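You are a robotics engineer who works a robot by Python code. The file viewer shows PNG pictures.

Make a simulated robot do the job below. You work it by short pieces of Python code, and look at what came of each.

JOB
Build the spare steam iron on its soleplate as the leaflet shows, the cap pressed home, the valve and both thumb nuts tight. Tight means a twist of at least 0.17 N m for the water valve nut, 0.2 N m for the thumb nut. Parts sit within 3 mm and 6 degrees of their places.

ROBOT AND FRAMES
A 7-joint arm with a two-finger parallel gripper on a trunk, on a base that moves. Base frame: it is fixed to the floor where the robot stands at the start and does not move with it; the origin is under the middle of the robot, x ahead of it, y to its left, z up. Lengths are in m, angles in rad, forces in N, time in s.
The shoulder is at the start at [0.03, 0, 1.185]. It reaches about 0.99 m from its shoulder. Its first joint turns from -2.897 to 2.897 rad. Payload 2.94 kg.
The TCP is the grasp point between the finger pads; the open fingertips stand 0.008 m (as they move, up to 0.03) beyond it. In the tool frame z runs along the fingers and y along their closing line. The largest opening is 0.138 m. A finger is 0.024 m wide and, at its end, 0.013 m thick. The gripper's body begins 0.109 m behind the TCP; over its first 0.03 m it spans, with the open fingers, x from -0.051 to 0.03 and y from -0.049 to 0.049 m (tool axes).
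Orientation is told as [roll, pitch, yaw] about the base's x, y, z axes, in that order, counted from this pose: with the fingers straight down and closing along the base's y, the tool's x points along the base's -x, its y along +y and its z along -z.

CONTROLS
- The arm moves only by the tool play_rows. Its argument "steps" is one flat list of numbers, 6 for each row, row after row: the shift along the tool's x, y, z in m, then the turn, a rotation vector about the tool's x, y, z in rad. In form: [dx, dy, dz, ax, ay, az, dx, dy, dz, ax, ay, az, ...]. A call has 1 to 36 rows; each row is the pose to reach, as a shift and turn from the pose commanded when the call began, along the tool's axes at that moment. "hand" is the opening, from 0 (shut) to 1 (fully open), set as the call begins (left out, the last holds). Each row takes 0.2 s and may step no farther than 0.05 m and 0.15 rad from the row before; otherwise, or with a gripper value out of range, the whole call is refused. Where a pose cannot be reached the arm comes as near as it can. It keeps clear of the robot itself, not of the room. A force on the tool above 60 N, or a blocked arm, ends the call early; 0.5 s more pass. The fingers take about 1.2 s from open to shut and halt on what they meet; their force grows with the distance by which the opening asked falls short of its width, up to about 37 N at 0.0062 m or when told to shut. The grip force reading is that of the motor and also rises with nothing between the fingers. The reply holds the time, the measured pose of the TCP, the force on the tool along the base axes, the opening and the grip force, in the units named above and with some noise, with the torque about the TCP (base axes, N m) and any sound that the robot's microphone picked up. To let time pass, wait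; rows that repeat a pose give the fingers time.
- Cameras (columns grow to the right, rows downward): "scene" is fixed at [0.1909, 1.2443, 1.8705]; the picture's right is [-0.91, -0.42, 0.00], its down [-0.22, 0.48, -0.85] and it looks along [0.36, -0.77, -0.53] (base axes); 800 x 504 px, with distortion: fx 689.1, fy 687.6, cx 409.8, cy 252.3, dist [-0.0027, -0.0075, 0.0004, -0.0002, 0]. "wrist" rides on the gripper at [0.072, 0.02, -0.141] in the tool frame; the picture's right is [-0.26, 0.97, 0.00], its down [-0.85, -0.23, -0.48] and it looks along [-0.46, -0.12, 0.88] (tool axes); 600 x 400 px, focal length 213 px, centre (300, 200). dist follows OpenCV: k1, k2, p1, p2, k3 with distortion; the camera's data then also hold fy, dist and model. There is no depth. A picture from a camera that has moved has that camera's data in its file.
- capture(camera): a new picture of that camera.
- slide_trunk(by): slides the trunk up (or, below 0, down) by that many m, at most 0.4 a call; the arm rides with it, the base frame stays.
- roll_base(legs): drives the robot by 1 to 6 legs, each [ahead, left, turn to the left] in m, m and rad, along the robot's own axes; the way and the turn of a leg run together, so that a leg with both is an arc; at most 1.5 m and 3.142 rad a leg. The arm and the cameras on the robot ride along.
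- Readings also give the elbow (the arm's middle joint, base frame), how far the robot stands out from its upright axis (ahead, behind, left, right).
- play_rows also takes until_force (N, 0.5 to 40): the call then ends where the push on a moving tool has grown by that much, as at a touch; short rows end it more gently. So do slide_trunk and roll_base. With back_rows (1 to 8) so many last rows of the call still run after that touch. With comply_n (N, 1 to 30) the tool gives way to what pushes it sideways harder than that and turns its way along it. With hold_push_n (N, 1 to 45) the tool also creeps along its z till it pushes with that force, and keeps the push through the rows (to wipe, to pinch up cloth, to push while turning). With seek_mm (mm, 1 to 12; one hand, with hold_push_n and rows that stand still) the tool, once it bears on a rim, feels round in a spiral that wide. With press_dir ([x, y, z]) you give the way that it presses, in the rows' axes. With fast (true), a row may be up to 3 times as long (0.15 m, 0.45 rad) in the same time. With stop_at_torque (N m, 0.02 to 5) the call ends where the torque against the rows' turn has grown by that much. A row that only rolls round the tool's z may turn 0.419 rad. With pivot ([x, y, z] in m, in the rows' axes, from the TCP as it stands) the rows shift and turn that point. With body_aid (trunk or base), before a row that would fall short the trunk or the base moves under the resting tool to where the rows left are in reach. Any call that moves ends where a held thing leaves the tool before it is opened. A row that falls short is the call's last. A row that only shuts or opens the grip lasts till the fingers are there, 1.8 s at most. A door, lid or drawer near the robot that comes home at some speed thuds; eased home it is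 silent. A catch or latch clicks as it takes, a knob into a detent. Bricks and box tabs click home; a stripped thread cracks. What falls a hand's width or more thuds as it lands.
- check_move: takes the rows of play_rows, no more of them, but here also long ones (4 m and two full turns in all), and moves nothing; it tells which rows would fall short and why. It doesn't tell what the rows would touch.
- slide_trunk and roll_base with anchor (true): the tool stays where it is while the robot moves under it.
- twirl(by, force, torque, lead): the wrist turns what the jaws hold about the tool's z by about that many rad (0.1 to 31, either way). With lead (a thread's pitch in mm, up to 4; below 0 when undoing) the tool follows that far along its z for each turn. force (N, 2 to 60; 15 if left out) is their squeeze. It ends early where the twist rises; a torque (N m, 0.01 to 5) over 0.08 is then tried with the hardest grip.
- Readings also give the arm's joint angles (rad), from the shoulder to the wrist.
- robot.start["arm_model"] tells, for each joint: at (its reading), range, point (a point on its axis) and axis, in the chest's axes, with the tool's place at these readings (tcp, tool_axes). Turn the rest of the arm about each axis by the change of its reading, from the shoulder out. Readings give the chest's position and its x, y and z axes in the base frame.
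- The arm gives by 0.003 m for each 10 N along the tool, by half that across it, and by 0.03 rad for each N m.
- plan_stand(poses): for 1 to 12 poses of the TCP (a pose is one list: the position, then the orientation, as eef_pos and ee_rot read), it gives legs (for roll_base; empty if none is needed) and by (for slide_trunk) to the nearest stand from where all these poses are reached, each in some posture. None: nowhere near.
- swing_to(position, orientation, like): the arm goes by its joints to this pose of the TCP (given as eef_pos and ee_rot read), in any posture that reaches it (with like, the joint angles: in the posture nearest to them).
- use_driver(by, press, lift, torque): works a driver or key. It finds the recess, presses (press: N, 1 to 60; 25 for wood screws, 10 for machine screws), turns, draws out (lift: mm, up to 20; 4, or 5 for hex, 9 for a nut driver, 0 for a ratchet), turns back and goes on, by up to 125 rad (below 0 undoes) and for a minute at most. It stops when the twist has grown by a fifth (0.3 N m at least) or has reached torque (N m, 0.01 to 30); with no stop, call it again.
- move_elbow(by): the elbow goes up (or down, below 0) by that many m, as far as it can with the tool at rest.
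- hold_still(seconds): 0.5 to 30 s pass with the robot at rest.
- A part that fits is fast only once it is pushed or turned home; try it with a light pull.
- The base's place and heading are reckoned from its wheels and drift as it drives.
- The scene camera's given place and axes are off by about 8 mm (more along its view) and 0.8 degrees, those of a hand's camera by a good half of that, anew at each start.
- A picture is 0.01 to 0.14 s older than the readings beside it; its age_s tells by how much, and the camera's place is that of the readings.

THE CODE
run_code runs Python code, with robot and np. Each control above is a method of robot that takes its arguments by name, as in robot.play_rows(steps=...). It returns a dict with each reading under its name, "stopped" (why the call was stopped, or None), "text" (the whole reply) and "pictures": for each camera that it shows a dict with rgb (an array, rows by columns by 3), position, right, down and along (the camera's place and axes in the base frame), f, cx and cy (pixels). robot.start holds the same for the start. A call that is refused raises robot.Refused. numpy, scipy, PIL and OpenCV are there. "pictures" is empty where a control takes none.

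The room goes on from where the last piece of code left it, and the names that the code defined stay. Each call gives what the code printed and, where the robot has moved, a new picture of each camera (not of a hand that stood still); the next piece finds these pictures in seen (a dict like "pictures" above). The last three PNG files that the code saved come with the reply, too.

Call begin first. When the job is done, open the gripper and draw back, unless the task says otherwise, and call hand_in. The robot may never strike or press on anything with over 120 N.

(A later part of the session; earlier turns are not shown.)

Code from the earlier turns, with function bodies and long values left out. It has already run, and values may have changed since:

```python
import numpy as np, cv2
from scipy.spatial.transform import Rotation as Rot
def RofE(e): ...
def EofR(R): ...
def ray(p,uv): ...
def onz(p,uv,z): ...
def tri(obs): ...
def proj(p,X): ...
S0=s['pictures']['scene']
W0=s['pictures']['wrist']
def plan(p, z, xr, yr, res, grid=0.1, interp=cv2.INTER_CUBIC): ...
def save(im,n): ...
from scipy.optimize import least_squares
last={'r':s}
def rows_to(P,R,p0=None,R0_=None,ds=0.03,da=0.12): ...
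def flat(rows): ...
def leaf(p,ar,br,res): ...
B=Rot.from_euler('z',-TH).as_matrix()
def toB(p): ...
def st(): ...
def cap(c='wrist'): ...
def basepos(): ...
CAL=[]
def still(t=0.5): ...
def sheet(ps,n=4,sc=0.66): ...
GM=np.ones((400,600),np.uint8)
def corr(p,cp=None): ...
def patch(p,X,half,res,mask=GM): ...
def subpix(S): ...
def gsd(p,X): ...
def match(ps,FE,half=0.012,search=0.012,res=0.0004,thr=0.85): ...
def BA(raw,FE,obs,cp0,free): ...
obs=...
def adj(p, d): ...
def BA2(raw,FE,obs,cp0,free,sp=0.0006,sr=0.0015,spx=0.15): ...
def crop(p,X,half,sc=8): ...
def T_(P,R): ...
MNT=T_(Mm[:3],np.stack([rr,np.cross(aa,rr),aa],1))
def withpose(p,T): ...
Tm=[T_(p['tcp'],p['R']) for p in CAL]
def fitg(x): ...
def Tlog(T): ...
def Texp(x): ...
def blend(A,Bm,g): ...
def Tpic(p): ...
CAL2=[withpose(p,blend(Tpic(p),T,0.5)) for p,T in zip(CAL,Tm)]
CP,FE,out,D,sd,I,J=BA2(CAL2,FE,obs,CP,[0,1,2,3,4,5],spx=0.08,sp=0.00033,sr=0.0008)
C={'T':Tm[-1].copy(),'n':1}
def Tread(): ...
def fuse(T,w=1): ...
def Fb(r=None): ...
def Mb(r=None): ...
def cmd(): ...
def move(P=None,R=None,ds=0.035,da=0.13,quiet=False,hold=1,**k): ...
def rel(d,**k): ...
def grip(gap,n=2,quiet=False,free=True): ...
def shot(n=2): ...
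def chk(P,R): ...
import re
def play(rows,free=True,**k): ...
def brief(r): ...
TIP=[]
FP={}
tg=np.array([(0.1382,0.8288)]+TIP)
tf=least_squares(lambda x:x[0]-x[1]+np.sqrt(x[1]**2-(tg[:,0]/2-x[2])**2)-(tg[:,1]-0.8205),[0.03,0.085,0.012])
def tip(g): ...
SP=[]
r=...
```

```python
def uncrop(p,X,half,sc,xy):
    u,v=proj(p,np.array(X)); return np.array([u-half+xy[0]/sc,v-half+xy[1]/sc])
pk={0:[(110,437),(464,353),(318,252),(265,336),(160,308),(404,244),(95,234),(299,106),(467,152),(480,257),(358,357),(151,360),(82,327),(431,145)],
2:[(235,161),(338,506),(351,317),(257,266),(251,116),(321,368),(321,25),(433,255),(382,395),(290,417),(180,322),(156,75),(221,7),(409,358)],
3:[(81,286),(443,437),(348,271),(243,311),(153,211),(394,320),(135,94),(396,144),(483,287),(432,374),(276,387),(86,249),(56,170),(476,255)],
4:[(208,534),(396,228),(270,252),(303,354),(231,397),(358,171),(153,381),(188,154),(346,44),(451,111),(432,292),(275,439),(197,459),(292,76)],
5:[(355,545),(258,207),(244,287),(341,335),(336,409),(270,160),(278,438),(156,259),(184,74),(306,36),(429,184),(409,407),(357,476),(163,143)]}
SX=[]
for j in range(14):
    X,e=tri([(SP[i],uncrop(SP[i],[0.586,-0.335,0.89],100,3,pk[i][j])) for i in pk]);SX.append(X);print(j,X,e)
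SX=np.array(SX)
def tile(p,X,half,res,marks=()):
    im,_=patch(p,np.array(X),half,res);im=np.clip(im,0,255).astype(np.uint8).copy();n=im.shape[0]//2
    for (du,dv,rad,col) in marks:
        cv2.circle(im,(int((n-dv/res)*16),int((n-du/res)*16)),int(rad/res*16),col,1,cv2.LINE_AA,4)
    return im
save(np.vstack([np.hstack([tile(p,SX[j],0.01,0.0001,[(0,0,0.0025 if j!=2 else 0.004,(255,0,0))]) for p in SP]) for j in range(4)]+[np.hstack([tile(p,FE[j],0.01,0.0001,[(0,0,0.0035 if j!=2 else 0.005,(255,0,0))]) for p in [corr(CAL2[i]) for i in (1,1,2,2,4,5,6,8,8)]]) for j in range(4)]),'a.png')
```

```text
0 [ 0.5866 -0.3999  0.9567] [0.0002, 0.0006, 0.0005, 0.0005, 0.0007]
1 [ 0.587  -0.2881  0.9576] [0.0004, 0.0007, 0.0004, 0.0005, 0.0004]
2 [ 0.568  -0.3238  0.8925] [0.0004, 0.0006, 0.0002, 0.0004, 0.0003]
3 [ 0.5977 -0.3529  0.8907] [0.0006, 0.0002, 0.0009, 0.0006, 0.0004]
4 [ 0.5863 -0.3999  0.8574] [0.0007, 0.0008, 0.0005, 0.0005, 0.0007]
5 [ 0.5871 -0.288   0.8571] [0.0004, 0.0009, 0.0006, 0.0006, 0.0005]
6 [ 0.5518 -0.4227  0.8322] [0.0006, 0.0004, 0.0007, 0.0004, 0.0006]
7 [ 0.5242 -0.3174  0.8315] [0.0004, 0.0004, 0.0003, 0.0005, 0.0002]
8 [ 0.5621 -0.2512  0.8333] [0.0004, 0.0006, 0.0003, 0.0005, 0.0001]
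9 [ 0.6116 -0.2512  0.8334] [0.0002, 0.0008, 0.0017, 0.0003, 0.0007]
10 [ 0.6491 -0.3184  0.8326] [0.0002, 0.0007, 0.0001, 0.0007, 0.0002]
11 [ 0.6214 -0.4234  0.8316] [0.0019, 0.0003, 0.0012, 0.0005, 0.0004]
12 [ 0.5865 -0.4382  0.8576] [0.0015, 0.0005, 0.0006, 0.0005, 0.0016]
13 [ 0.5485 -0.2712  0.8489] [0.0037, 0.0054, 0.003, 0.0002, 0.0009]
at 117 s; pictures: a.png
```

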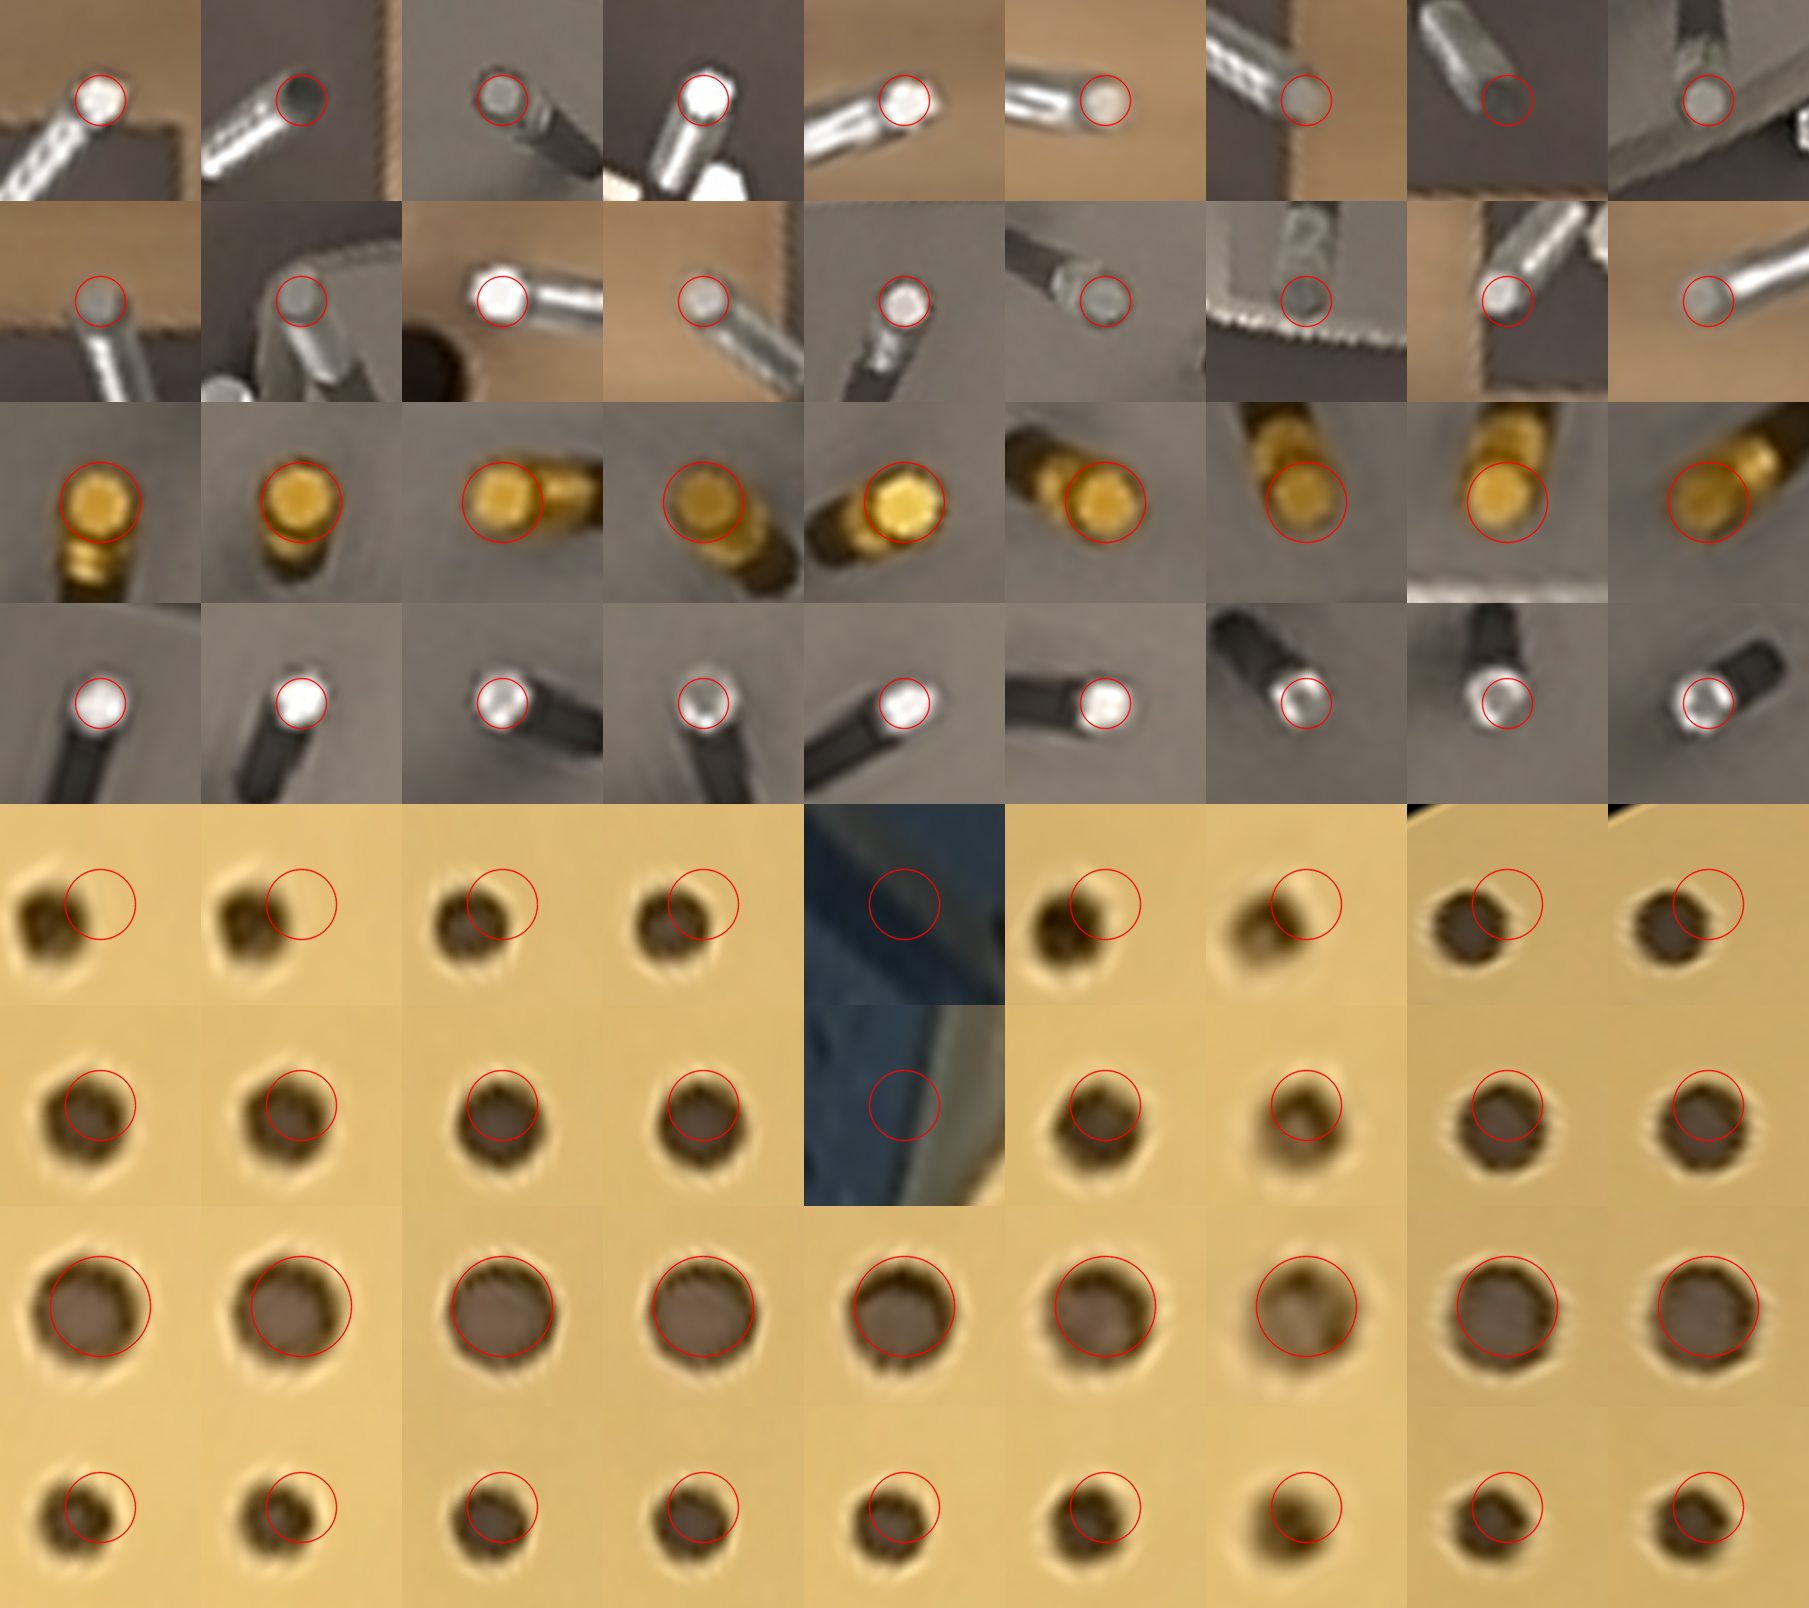

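```python
ims=[plan(corr(CAL2[i]),0.0,(-1.0,1.0),(-1.8,1.2),0.004,grid=0.25) for i in (10,9,3,12)]
save(np.vstack([np.hstack(ims[:2]),np.hstack(ims[2:])]),'a.png')
S0b=toB(S0);W0b=toB(W0)
save(np.vstack([plan(S0b,0.0,(-0.2,1.2),(-1.8,1.4),0.003,grid=0.25),plan(W0b,0.0,(-0.2,1.2),(-1.8,1.4),0.003,grid=0.25)]),'b.png')
```

```text
at 117 s; pictures: a.png, b.png
```

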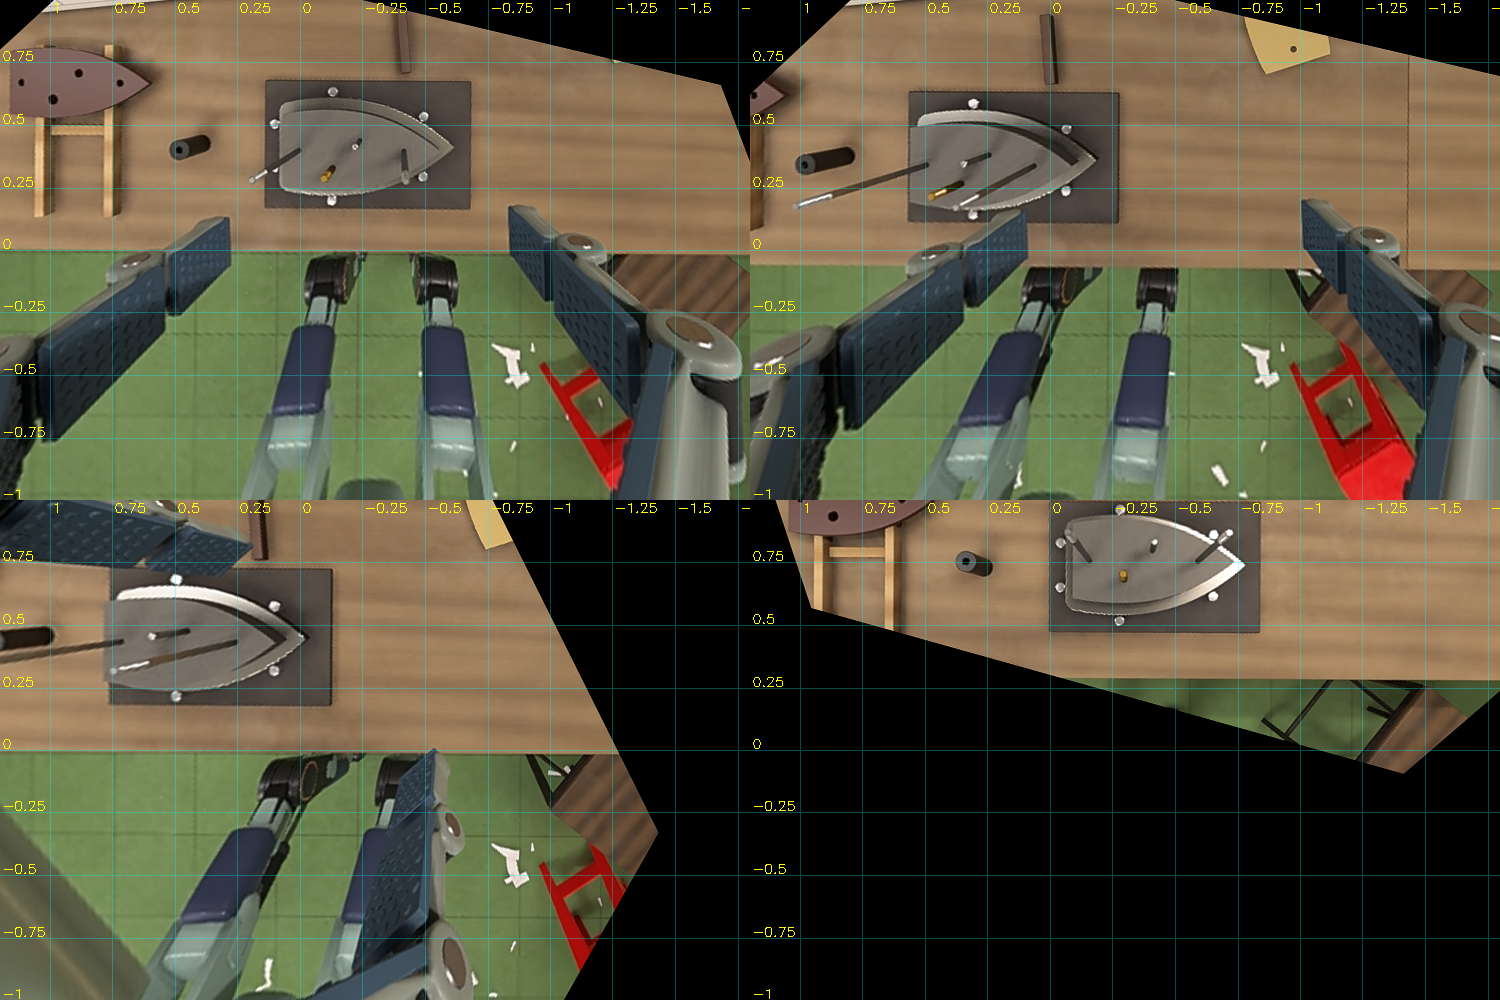

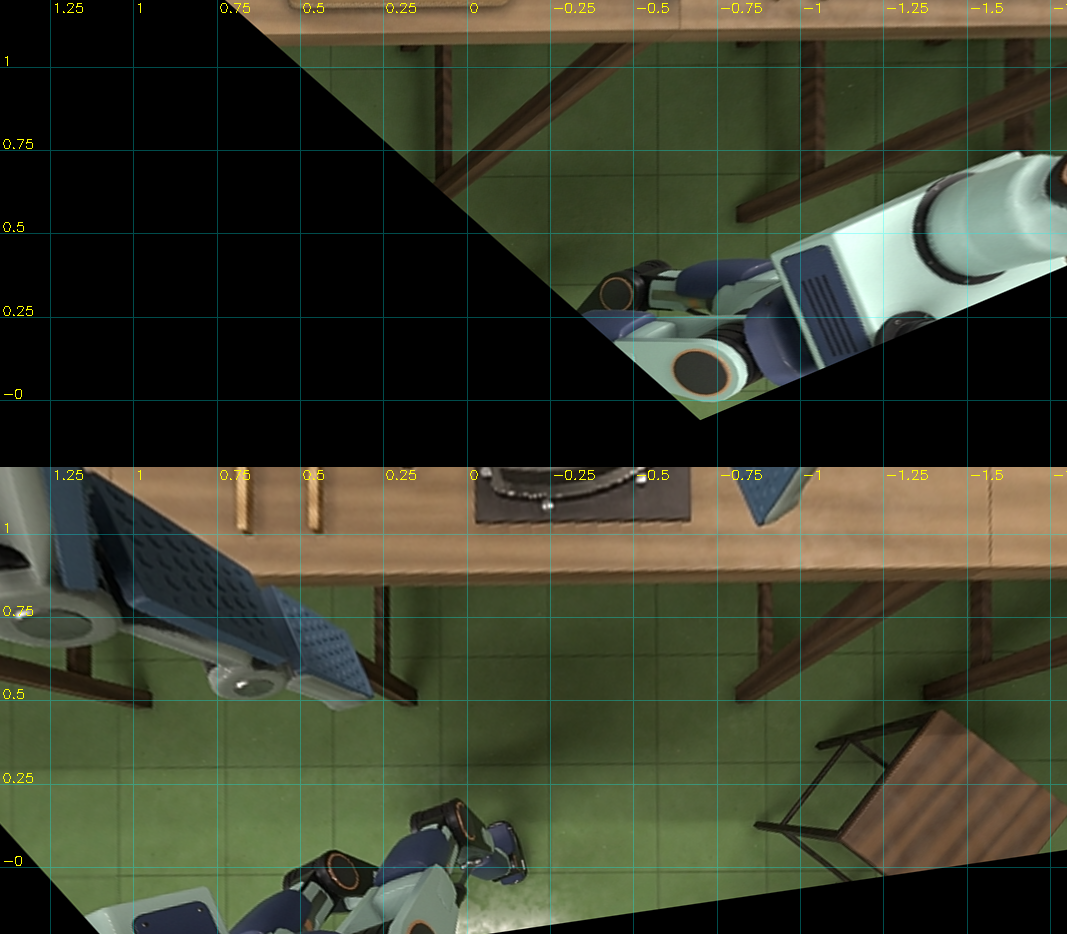

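```python
from scipy.ndimage import map_coordinates, gaussian_filter1d
ZT=0.8205
def lin(p): 
    return p['rgb'].astype(float)
def edges(p,P,Pout,w=3.0,pol=1,chan=(0.5,0.4,0.1),mask=None,minc=8,Ptan=None):
    # P model points, Pout points slightly outside; returns measured image points, normals, strength
    uv=proj(p,P);uo=proj(p,Pout)
    if Ptan is not None:
        t=proj(p,Ptan)-uv;t/=np.linalg.norm(t,axis=1)[:,None];n=np.c_[-t[:,1],t[:,0]];n*=np.sign(((uo-uv)*n).sum(1))[:,None]
    else: n=uo-uv;n/=np.linalg.norm(n,axis=1)[:,None];t=np.c_[-n[:,1],n[:,0]]
    g=lin(p)@np.array(chan);ss=np.arange(-w-1.5,w+1.51,0.125)
    prof=0
    for k in (-0.7,0,0.7):
        q=uv[:,None,:]+ss[None,:,None]*n[:,None,:]+k*t[:,None,:]
        prof=prof+map_coordinates(g,[q[...,1],q[...,0]],order=1,mode='nearest')/3
    d=gaussian_filter1d(prof,4.0,axis=1,order=1)*8
    d=np.abs(d) if pol==0 else d*pol
    d2=d.copy();d2[:,:12]=-1e9;d2[:,-12:]=-1e9
    i=d2.argmax(1);ar=np.arange(len(i));a,b,c=d[ar,i-1],d[ar,i],d[ar,i+1]
    off=ss[i]+0.125*np.clip((a-c)/(2*(a-2*b+c)-1e-9),-1,1)
    ok=(b>minc)&(i>12)&(i<len(ss)-13)&(uv[:,0]>5)&(uv[:,0]<594)&(uv[:,1]>5)&(uv[:,1]<394)&((P-p['position'])@p['along']>0.02)
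    if mask is not None:
        ok&=mask[np.clip(uv[:,1].astype(int),0,399),np.clip(uv[:,0].astype(int),0,599)]>0
    return uv+off[:,None]*n,n,ok
def gmask(gap,grow=5):
    if gap>0.135: return GM
    m=np.ones((400,600),np.uint8)
    cv2.fillPoly(m,[np.array([(70,400),(85,378),(185,348),(400,312),(515,312),(570,325),(600,360),(600,400)],np.int32)],0)
    cam=corr(withpose({'f':213.,'cx':300.,'cy':200.},np.eye(4)))
    for sg in(-1,1):
        tz=tip(gap)
        for (z0,z1,y0,y1) in [(tz+0.001,tz-0.075,gap/2-0.001,gap/2+0.022)]:
            pts=np.array([(x,sg*y,z) for x in(-0.014,0.015) for y in(y0,y1) for z in(z0,z1)])
            cv2.fillConvexPoly(m,cv2.convexHull(proj(cam,pts).astype(np.int32)),0)
        pts=np.array([(x,sg*y,tz-0.07) for x in(-0.014,0.015) for y in(gap/2-0.001,gap/2+0.028)]+[(x,sg*y,-0.11) for x in(-0.014,0.015) for y in(0.015,0.045)])
        cv2.fillConvexPoly(m,cv2.convexHull(proj(cam,pts).astype(np.int32)),0)
    return cv2.erode(m,np.ones((grow,grow),np.uint8))
def matpts(m,campos,step=0.005):
    cu,cv_,a,hu,hv,zt=m; Rm=np.array([[np.cos(a),-np.sin(a)],[np.sin(a),np.cos(a)]]);P=[];O=[];Tn=[]
    for nrm,h,L,n in(((1,0),hu,hv,44),((-1,0),hu,hv,44),((0,1),hv,hu,26),((0,-1),hv,hu,26)):
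        nn=Rm@np.array(nrm);tt=np.array([-nn[1],nn[0]]);c=np.array([cu,cv_])+h*nn
        z=ZT if (campos[:2]-c)@nn>0 else zt
        q=c+np.linspace(-1,1,n)[:,None]*(L-0.006)*tt
        P.append(np.c_[q,np.full(n,z)]);O.append(np.tile(np.r_[nn,0],(n,1)));Tn.append(np.tile(np.r_[tt,0],(n,1)))
    P=np.vstack(P);return P,P+0.001*np.vstack(O),P+0.001*np.vstack(Tn)
MAT=np.array([0.5867,-0.358,0.0,0.075,0.122,0.8245])
def matobs(p,m,w):
    P,O,Tn=matpts(m,p['position']);return edges(p,P,O,w=w,chan=(1,0,-0.6),mask=gmask(p['gap']),minc=12,Ptan=Tn)
views=SP+[corr(CAL2[i]) for i in (0,2,8,9,10,11,12,13,14,15)]
Dv=np.zeros((len(views),6))
for it in range(2):
    ob=[matobs(adj(p,d),MAT,[3,1.5][it]) for p,d in zip(views,Dv)]
    def res(x):
        m=x[:6];Dd=x[6:].reshape(-1,6);o=[]
        for p,d,(uv,n,ok) in zip(views,Dd,ob):
            o.append((((proj(adj(p,d),matpts(m,p['position'])[0])-uv)*n).sum(1))[ok]/0.3)
        return np.r_[np.concatenate(o),(Dd[:,:3]/0.0008).ravel(),(Dd[:,3:]/0.00033).ravel()]
    rr=least_squares(res,np.r_[MAT,Dv.ravel()],loss='cauchy',f_scale=1.5,x_scale='jac',max_nfev=15)
    MAT=rr.x[:6];Dv=rr.x[6:].reshape(-1,6);print(MAT,np.median(np.abs(rr.fun))*0.3,Dv.std(0)*1000)
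SPa=[adj(p,d) for p,d in zip(SP,Dv)]
for j in range(6):
    X,e=tri([(SPa[i],uncrop(SP[i],[0.586,-0.335,0.89],100,3,pk[i][j])) for i in pk]);SX[j]=X;print(j,X,e)
save(np.vstack([np.hstack([tile(p,SX[j],0.01,0.0001,[(0,0,0.0025 if j!=2 else 0.004,(255,0,0))]) for p in SPa]) for j in range(4)]),'a.png')
save(np.vstack([np.hstack([FP[g]['rgb']//2+FP[g]['rgb']//2*gmask(g)[...,None] for g in gs]) for gs in((0.12,0.09),(0.04,0.015))]),'b.png')
```

```text
[ 0.5868 -0.3579 -0.0063  0.076   0.122   0.8239] 0.05948144538332892 [0.397  0.2295 0.4808 0.3076 0.3102 0.448 ]
[ 0.5868 -0.3579 -0.0062  0.076   0.1219  0.824 ] 0.05985970852179967 [0.36   0.2302 0.4762 0.3083 0.3045 0.4485]
0 [ 0.5866 -0.3999  0.957 ] [0.0002, 0.0003, 0.0002, 0.0001, 0.0003]
1 [ 0.5872 -0.288   0.9575] [0.0003, 0.0002, 0.0003, 0.0001, 0.0004]
2 [ 0.568  -0.3238  0.8925] [0.0002, 0.0001, 0.0001, 0.0001, 0.0002]
3 [ 0.5979 -0.3529  0.8907] [0.0004, 0.0004, 0.0006, 0.0004, 0.0003]
4 [ 0.5864 -0.3999  0.8575] [0.0006, 0.0006, 0.0008, 0.0001, 0.0008]
5 [ 0.5873 -0.2879  0.8568] [0.0002, 0.0005, 0.0006, 0.0003, 0.0005]
at 117 s; pictures: a.png, b.png
```

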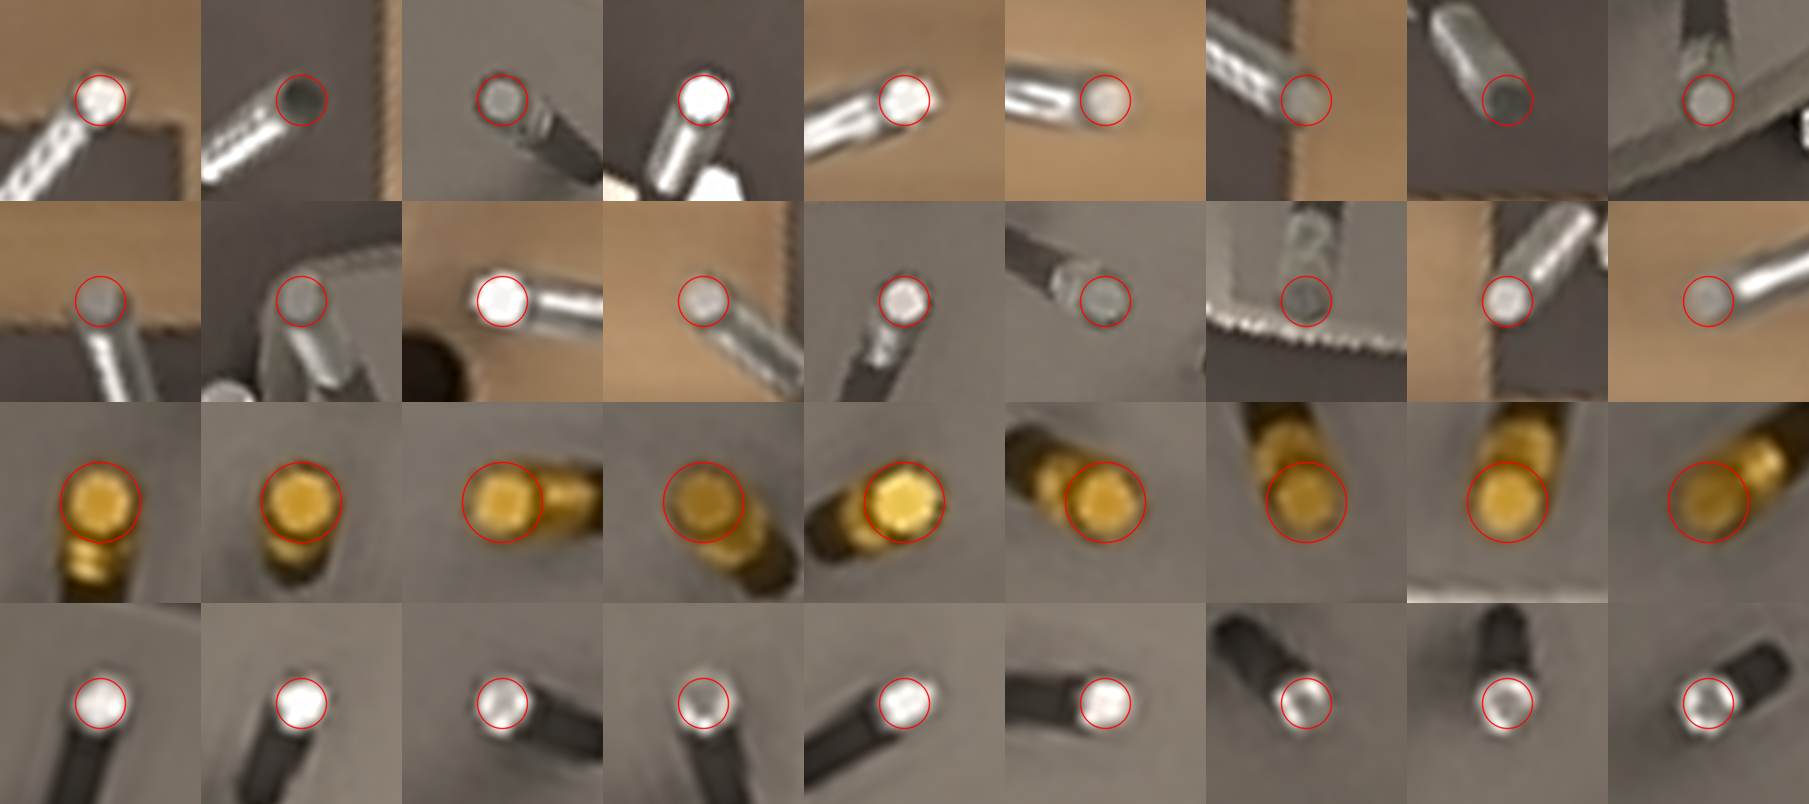

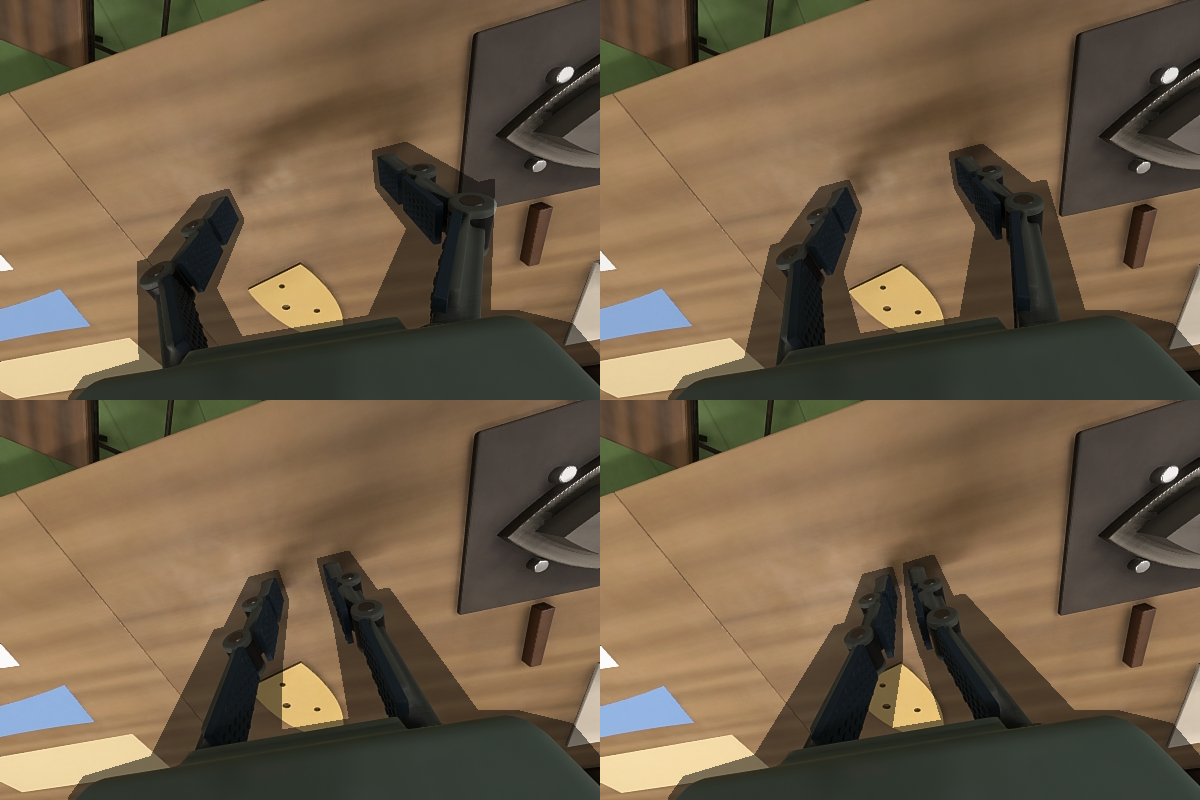

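```python
STF=np.array([0.5865,-0.3999,0.9572]);STR=np.array([0.5872,-0.2879,0.9572]);VAL=SX[2].copy();KNB=SX[3].copy()
GO={'G':T_(np.zeros(3),B.copy())}
def st():
    r=last['r'];G=GO['G']; return G[:3,:3]@np.array(r['eef_pos'])+G[:3,3],G[:3,:3]@RofE(r['ee_rot'])
def toB(p):
    q=dict(p);G=GO['G']
    for k in ('position','right','down','along'): q[k]=G[:3,:3]@np.array(p[k])
    q['position']=q['position']+G[:3,3]
    return q
def toBase(P,R):
    Gi=np.linalg.inv(GO['G']);R=np.array(R)
    if R.shape==(3,): R=RofE(R)
    return [float(x) for x in Gi[:3,:3]@np.array(P)+Gi[:3,3]],[float(x) for x in EofR(Gi[:3,:3]@R)]
def basepos():
    r=last['r'];G=GO['G'];c=G[:3,:3]@np.array(r['chest position'])+G[:3,3];ax=G[:3,:3]@np.array(r['chest axes'][0])
    return np.r_[c,np.arctan2(ax[1],ax[0])]
def brief(r):
    P,R=st()
    print('t',r['time'],'pos',P,'rot',np.round(EofR(R),3),'F',np.round(B@np.array(r['wrist_force']),1),'M',np.round(B@np.array(r['moment']),2),'gap',r['finger_gap'],'gf',r['grip_force'],'stop',(r['stopped'] or '')[:70])
def loc(p,wide=False,extra=None,verbose=True):
    d=np.zeros(6);sg=np.array([0.0008,0.0008,0.0012,0.0004,0.0004,0.0005])
    if wide: sg[2]=0.03;sg[3:5]=0.02
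    msk=gmask(p['gap'])
    if extra is not None: msk=msk*extra
    for w in ([12,6,3,1.5] if wide else [2.5,1.5]):
        P,O,Tn=matpts(MAT,adj(p,d)['position'])
        uv,n,ok=edges(adj(p,d),P,O,w=w,chan=(1,0,-0.6),mask=msk,minc=12,Ptan=Tn)
        f=lambda x:np.r_[(((proj(adj(p,x),P)-uv)*n).sum(1))[ok]/0.3,x/sg]
        r=least_squares(f,d,loss='cauchy',f_scale=max(1.2,w*0.6),x_scale=sg);d=r.x
    e=np.abs(r.fun[:-6])*0.3;good=np.zeros(len(ok),bool);good[ok]=e<0.3
    if verbose: print('loc d(mrad,mm)',np.round(d*1000,2),'n',[int(g.sum()) for g in np.split(good,[44,88,114])],'med',round(float(np.median(e)),3) if len(e) else None)
    return adj(p,d)
def reloc(p=None):
    if p is None: p=shot()
    q=loc(p,True)
    Dl=T_(q['tcp'],q['R'])@np.linalg.inv(T_(p['tcp'],p['R']))
    yaw=Rot.from_matrix(Dl[:3,:3]).as_rotvec()[2];Rz=Rot.from_euler('z',yaw).as_matrix()
    t=q['tcp']-Rz@p['tcp'];t[2]=0
    GO['G']=T_(t,Rz)@GO['G'];C['T']=T_(q['tcp'],q['R']);C['n']=4
    return q
def other(r):
    last['r']=r;C['T']=Tread();C['n']=1;brief(r);print('base',basepos(),'elbow',r['elbow'],'q',r['joint angles'],'out',r['stands out'],'trunk',r['trunk travel left (down, up)']);return r
def drive(u,v,h=0.0,**k):
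    b=basepos();d=Rot.from_euler('z',-b[3]).as_matrix()@np.array([u-b[0],v-b[1],0])
    t0=last['r']['time'];r=other(robot.roll_base(legs=[[float(d[0]),float(d[1]),float(h-b[3])]],**k));print('drive took',round(r['time']-t0,1),'for',round(float(np.linalg.norm(d)),3));return r
move([0.56,-0.36,1.02],[0,0,-2.0],quiet=True);move([0.53,-0.40,1.02],[0,0,0])
print(last['r']['elbow'])
r=other(robot.move_elbow(by=0.3))
drive(0.15,-0.45)
move([0.585,-0.35,1.0],[0,0,0],hold=2)
q=reloc();print(basepos())
```

```text
t 123.5 pos [ 0.5307 -0.399   1.019 ] rot [ 0.    -0.003  0.002] F [-0.5 -0.8  0.3] M [ 0.01  0.01 -0.03] gap 0.1376 gf 0.0 stop 
[0.2083, -0.2771, 1.4303]
t 125.1 pos [ 0.5308 -0.3991  1.019 ] rot [-0.    -0.003  0.   ] F [0.1 0.1 0.1] M [0.02 0.01 0.  ] gap 0.1376 gf 0.0 stop 
base [ 0.0755 -0.351   1.1863 -0.0097] elbow [0.1263, -0.3848, 1.5076] q [-0.428, 0.405, -0.63, 2.011, 0.326, 0.82, -0.4] out [0.505, 0.283, 0.283, 0.283] trunk [-0.405, 0.048]
t 126.7 pos [ 0.6036 -0.4911  1.0195] rot [ 0.003 -0.002  0.015] F [-0.7  0.2 -0.1] M [-0.03  0.02 -0.03] gap 0.1376 gf 0.1 stop 
base [ 0.1505 -0.4485  1.1855  0.0037] elbow [0.1559, -0.5013, 1.5067] q [-0.429, 0.407, -0.632, 2.011, 0.33, 0.822, -0.403] out [0.505, 0.283, 0.283, 0.283] trunk [-0.406, 0.047]
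drive took 1.6 for 0.124
  >> ['mean force: [0.81, 0.81, 0.06]']
t 128.3 pos [ 0.5851 -0.3508  0.9999] rot [-0.004 -0.005 -0.005] F [0.2 0.4 0.3] M [-0.01  0.05 -0.01] gap 0.1376 gf 0.0 stop 
loc d(mrad,mm) [-0.2   0.29 -3.12  1.69 -1.5  -0.25] n [44, 44, 26, 26] med 0.075
[ 0.1526 -0.4502  1.1857  0.0005]
at 128 s; pictures: scene, wrist
```

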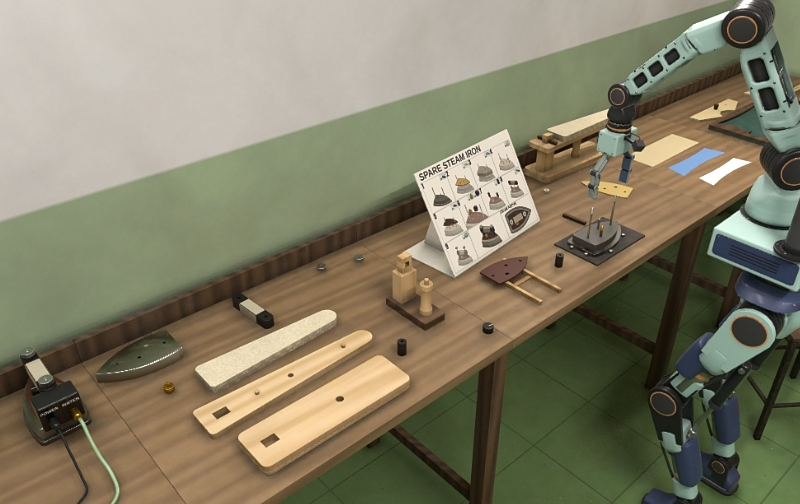

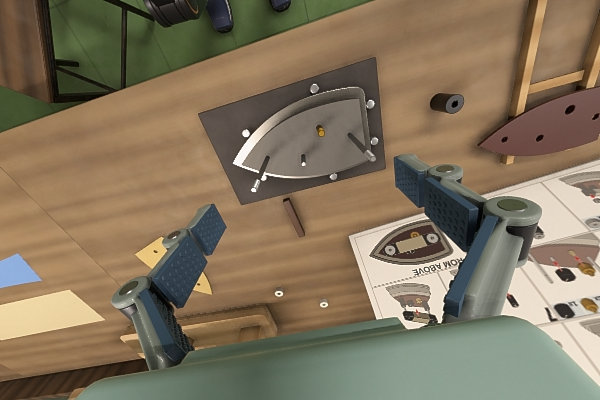

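```python
move([0.70,-0.62,1.0],[0,0,0.31],quiet=True)
move([0.745,-0.672,0.89],[0,0,0.31],hold=2)
pg=shot(3)
def ortho(p,c,yaw,z,hx,hy,res):
    # rows: +a (along yaw) up; cols: +b (left) to the left
    a=np.arange(hx,-hx-1e-9,-res);b=np.arange(hy,-hy-1e-9,-res);A,Bb=np.meshgrid(a,b,indexing='ij')
    P=np.stack([c[0]+A*np.cos(yaw)-Bb*np.sin(yaw),c[1]+A*np.sin(yaw)+Bb*np.cos(yaw),np.full_like(A,z)],-1)
    uv=proj(p,P).astype(np.float32)
    return cv2.remap(p['rgb'],uv[...,0],uv[...,1],cv2.INTER_CUBIC),P,A,Bb
def circ(p,X,r,R=np.eye(3),pol=1,w=2.5,n=24,chan=(0.5,0.4,0.1),mask=None,minc=8):
    t=np.arange(n)*2*np.pi/n;e=np.c_[np.cos(t),np.sin(t),0*t]@R.T;tt=np.c_[-np.sin(t),np.cos(t),0*t]@R.T
    P=X+r*e
    return (e,)+edges(p,P,P+e*0.0003,w=w,pol=pol,chan=chan,mask=mask,minc=minc,Ptan=P+tt*0.0003)
def fitcirc(ps,X,r,pol=1,freez=False,fixr=False,ws=(2.5,1.5,1.2),**k):
    X=np.array(X,float)
    for w in ws:
        ob=[circ(p,X,r,pol=pol,w=w,**k) for p in ps]
        def f(x): return np.r_[np.concatenate([((proj(p,x[:3]+x[3]*e)-uv)*n).sum(1)[ok] for p,(e,uv,n,ok) in zip(ps,ob)]),(x[2]-X[2])*(1 if freez else 1e5),(x[3]-r)*(1e5 if fixr else 1)]
        s_=least_squares(f,np.r_[X,r],loss='cauchy',f_scale=0.4,x_scale=0.001);X=s_.x[:3];r=s_.x[3]
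    return X,r,float(np.median(np.abs(s_.fun[:-2]))) if len(s_.fun)>2 else 9,len(s_.fun)-2
im,P,A,Bb=ortho(pg,(0.765,-0.665),0.31,0.824,0.11,0.07,0.0002)
save(im,'a.png')
ye=(im[...,0].astype(int)+im[...,1]-2*im[...,2].astype(int)>150)&(im[...,0]>170)
n,lab,stt,cen=cv2.connectedComponentsWithStats((~ye).astype(np.uint8))
GH=[]
for i in range(1,n):
    if 400<stt[i,4]<4000:
        X=P[int(cen[i,1]),int(cen[i,0])];o=fitcirc([pg],X,np.sqrt(stt[i,4]/np.pi)*0.0002);print(o);GH.append(o[0])
for k in range(50,1100,25):
    if ye[k].any(): b=Bb[k][ye[k]];print(round(A[k,0],3),round(b.max(),4),round(b.min(),4),round(b.max()-b.min(),4))
```

```text
>> ['mean force: [0.29, -0.64, -0.55]']
t 132.1 pos [ 0.7467 -0.6709  0.888 ] rot [0.006 0.003 0.315] F [-0.6 -0.1  0.5] M [-0.01 -0.02  0.  ] gap 0.1376 gf 0.0 stop 
(array([ 0.818 , -0.6484,  0.824 ]), np.float64(0.0035864392160148326), 0.04469828083615586, 24)
(array([ 0.7702, -0.6522,  0.824 ]), np.float64(0.004341010286037693), 0.044517670648186576, 24)
(array([ 0.7119, -0.6823,  0.824 ]), np.float64(0.00369684621273837), 0.055847869776663644, 24)
0.09 0.0034 -0.0042 0.0076
0.085 0.007 -0.0076 0.0146
0.08 0.0106 -0.011 0.0216
0.075 0.0136 -0.0142 0.0278
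0.07 0.017 -0.0176 0.0346
0.065 0.0198 -0.0202 0.04
0.06 0.0226 -0.0228 0.0454
0.055 0.0252 -0.0254 0.0506
0.05 0.0276 -0.0278 0.0554
0.045 0.03 -0.03 0.06
0.04 0.032 -0.0322 0.0642
0.035 0.0336 -0.0338 0.0674
0.03 0.0352 -0.0356 0.0708
0.025 0.0368 -0.037 0.0738
0.02 0.038 -0.0386 0.0766
0.015 0.039 -0.0398 0.0788
0.01 0.0402 -0.0406 0.0808
0.005 0.0406 -0.0414 0.082
-0.0 0.0408 -0.042 0.0828
-0.005 0.0408 -0.0424 0.0832
-0.01 0.0368 -0.0424 0.0792
-0.015 0.0028 -0.0422 0.045
-0.02 -0.0264 -0.0412 0.0148
-0.035 -0.03 -0.0304 0.0004
-0.04 0.0416 -0.0418 0.0834
-0.045 0.0414 -0.0422 0.0836
-0.05 0.041 -0.0416 0.0826
-0.055 0.0402 -0.0412 0.0814
-0.06 0.0394 -0.0408 0.0802
-0.065 0.0388 -0.0402 0.079
-0.07 0.0378 -0.039 0.0768
at 132 s; pictures: scene, wrist, a.png
```

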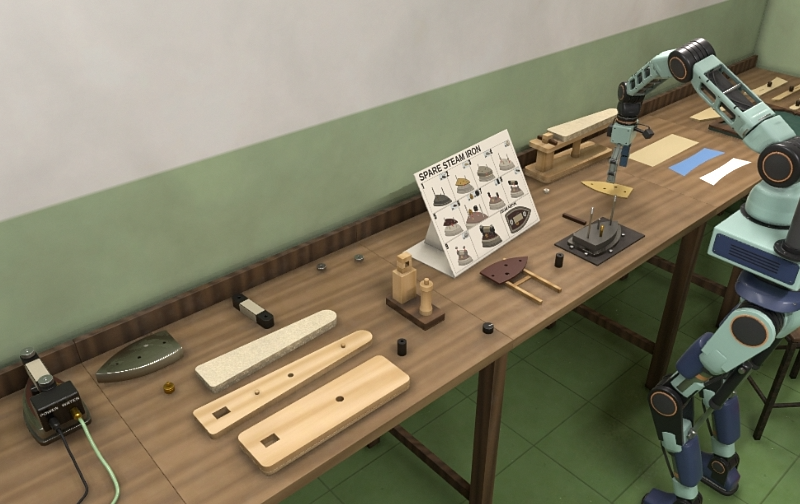

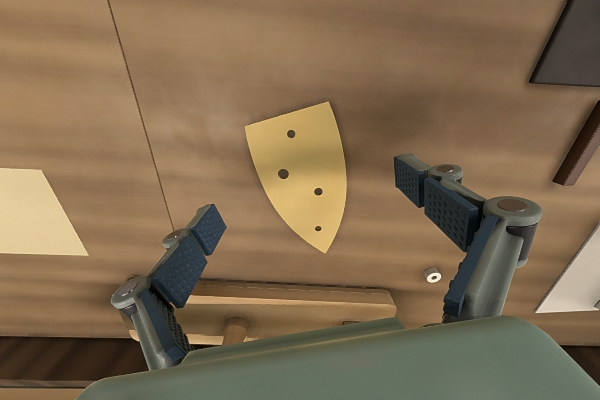

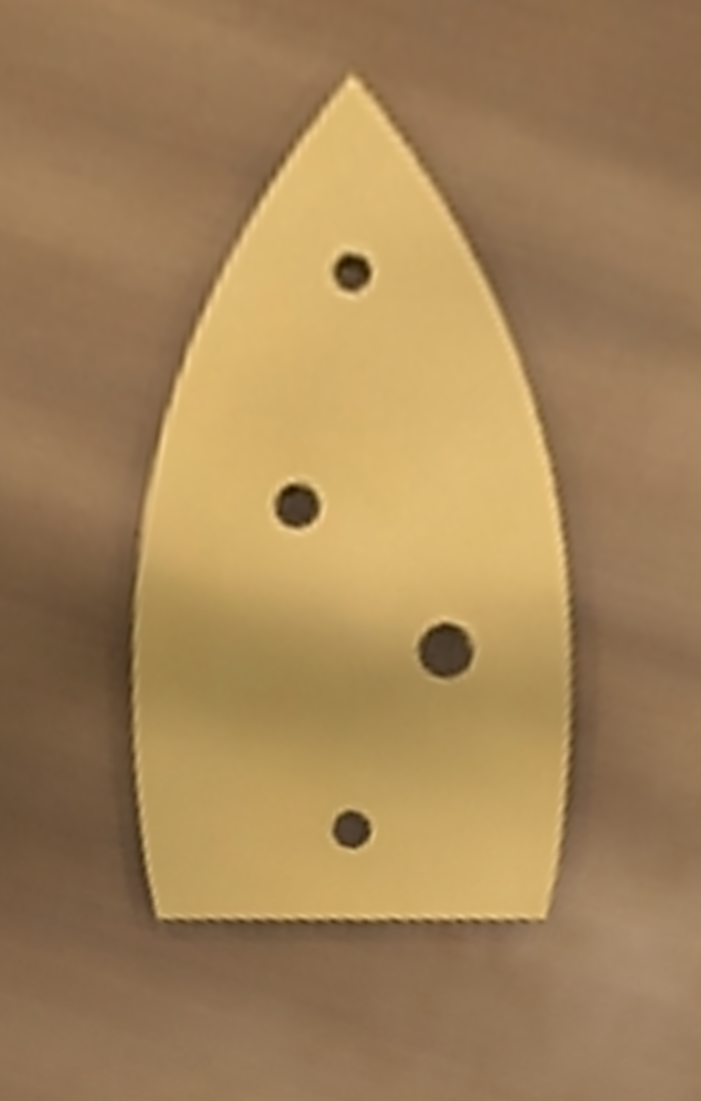

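```python
gc=(GH[0]+GH[2])/2;gy=np.arctan2(*(GH[0]-GH[2])[[1,0]]);print(gc,gy)
gp=gc+(-0.023)*np.array([np.cos(gy),np.sin(gy),0])
grip(0.096,n=3,quiet=True)
move([gp[0],gp[1],0.853],[0,0,gy],hold=2)
pa=shot()
r=move([gp[0],gp[1],0.838],ds=0.001,until_force=2.5)
z0=cmd()[0][2];print('touch',z0)
pb=shot()
save(np.hstack([crop(pa,[gp[0],gp[1],0.824],110,4),crop(pb,[gp[0],gp[1],0.824],110,4)]),'a.png')
```

```text
[ 0.765  -0.6653  0.824 ] 0.3090028503550837
  >> ['mean force: [0.11, -0.15, 0.04]']
  >> ['mean force: [0.55, 0.09, -0.56]']
t 134.2 pos [ 0.7438 -0.6712  0.8524] rot [0.006 0.001 0.315] F [ 0.1 -0.1  0.6] M [ 0.   -0.03  0.  ] gap 0.0959 gf 0.0 stop 
t 136.9 pos [ 0.7443 -0.6715  0.8439] rot [0.004 0.001 0.315] F [0.  0.7 0.6] M [-0.01 -0.02  0.04] gap 0.0959 gf 0.1 stop stopped in row 11: the force on the tool changed by as much as was ask
touch 0.8439176359206753
at 137 s; pictures: scene, wrist, a.png
```

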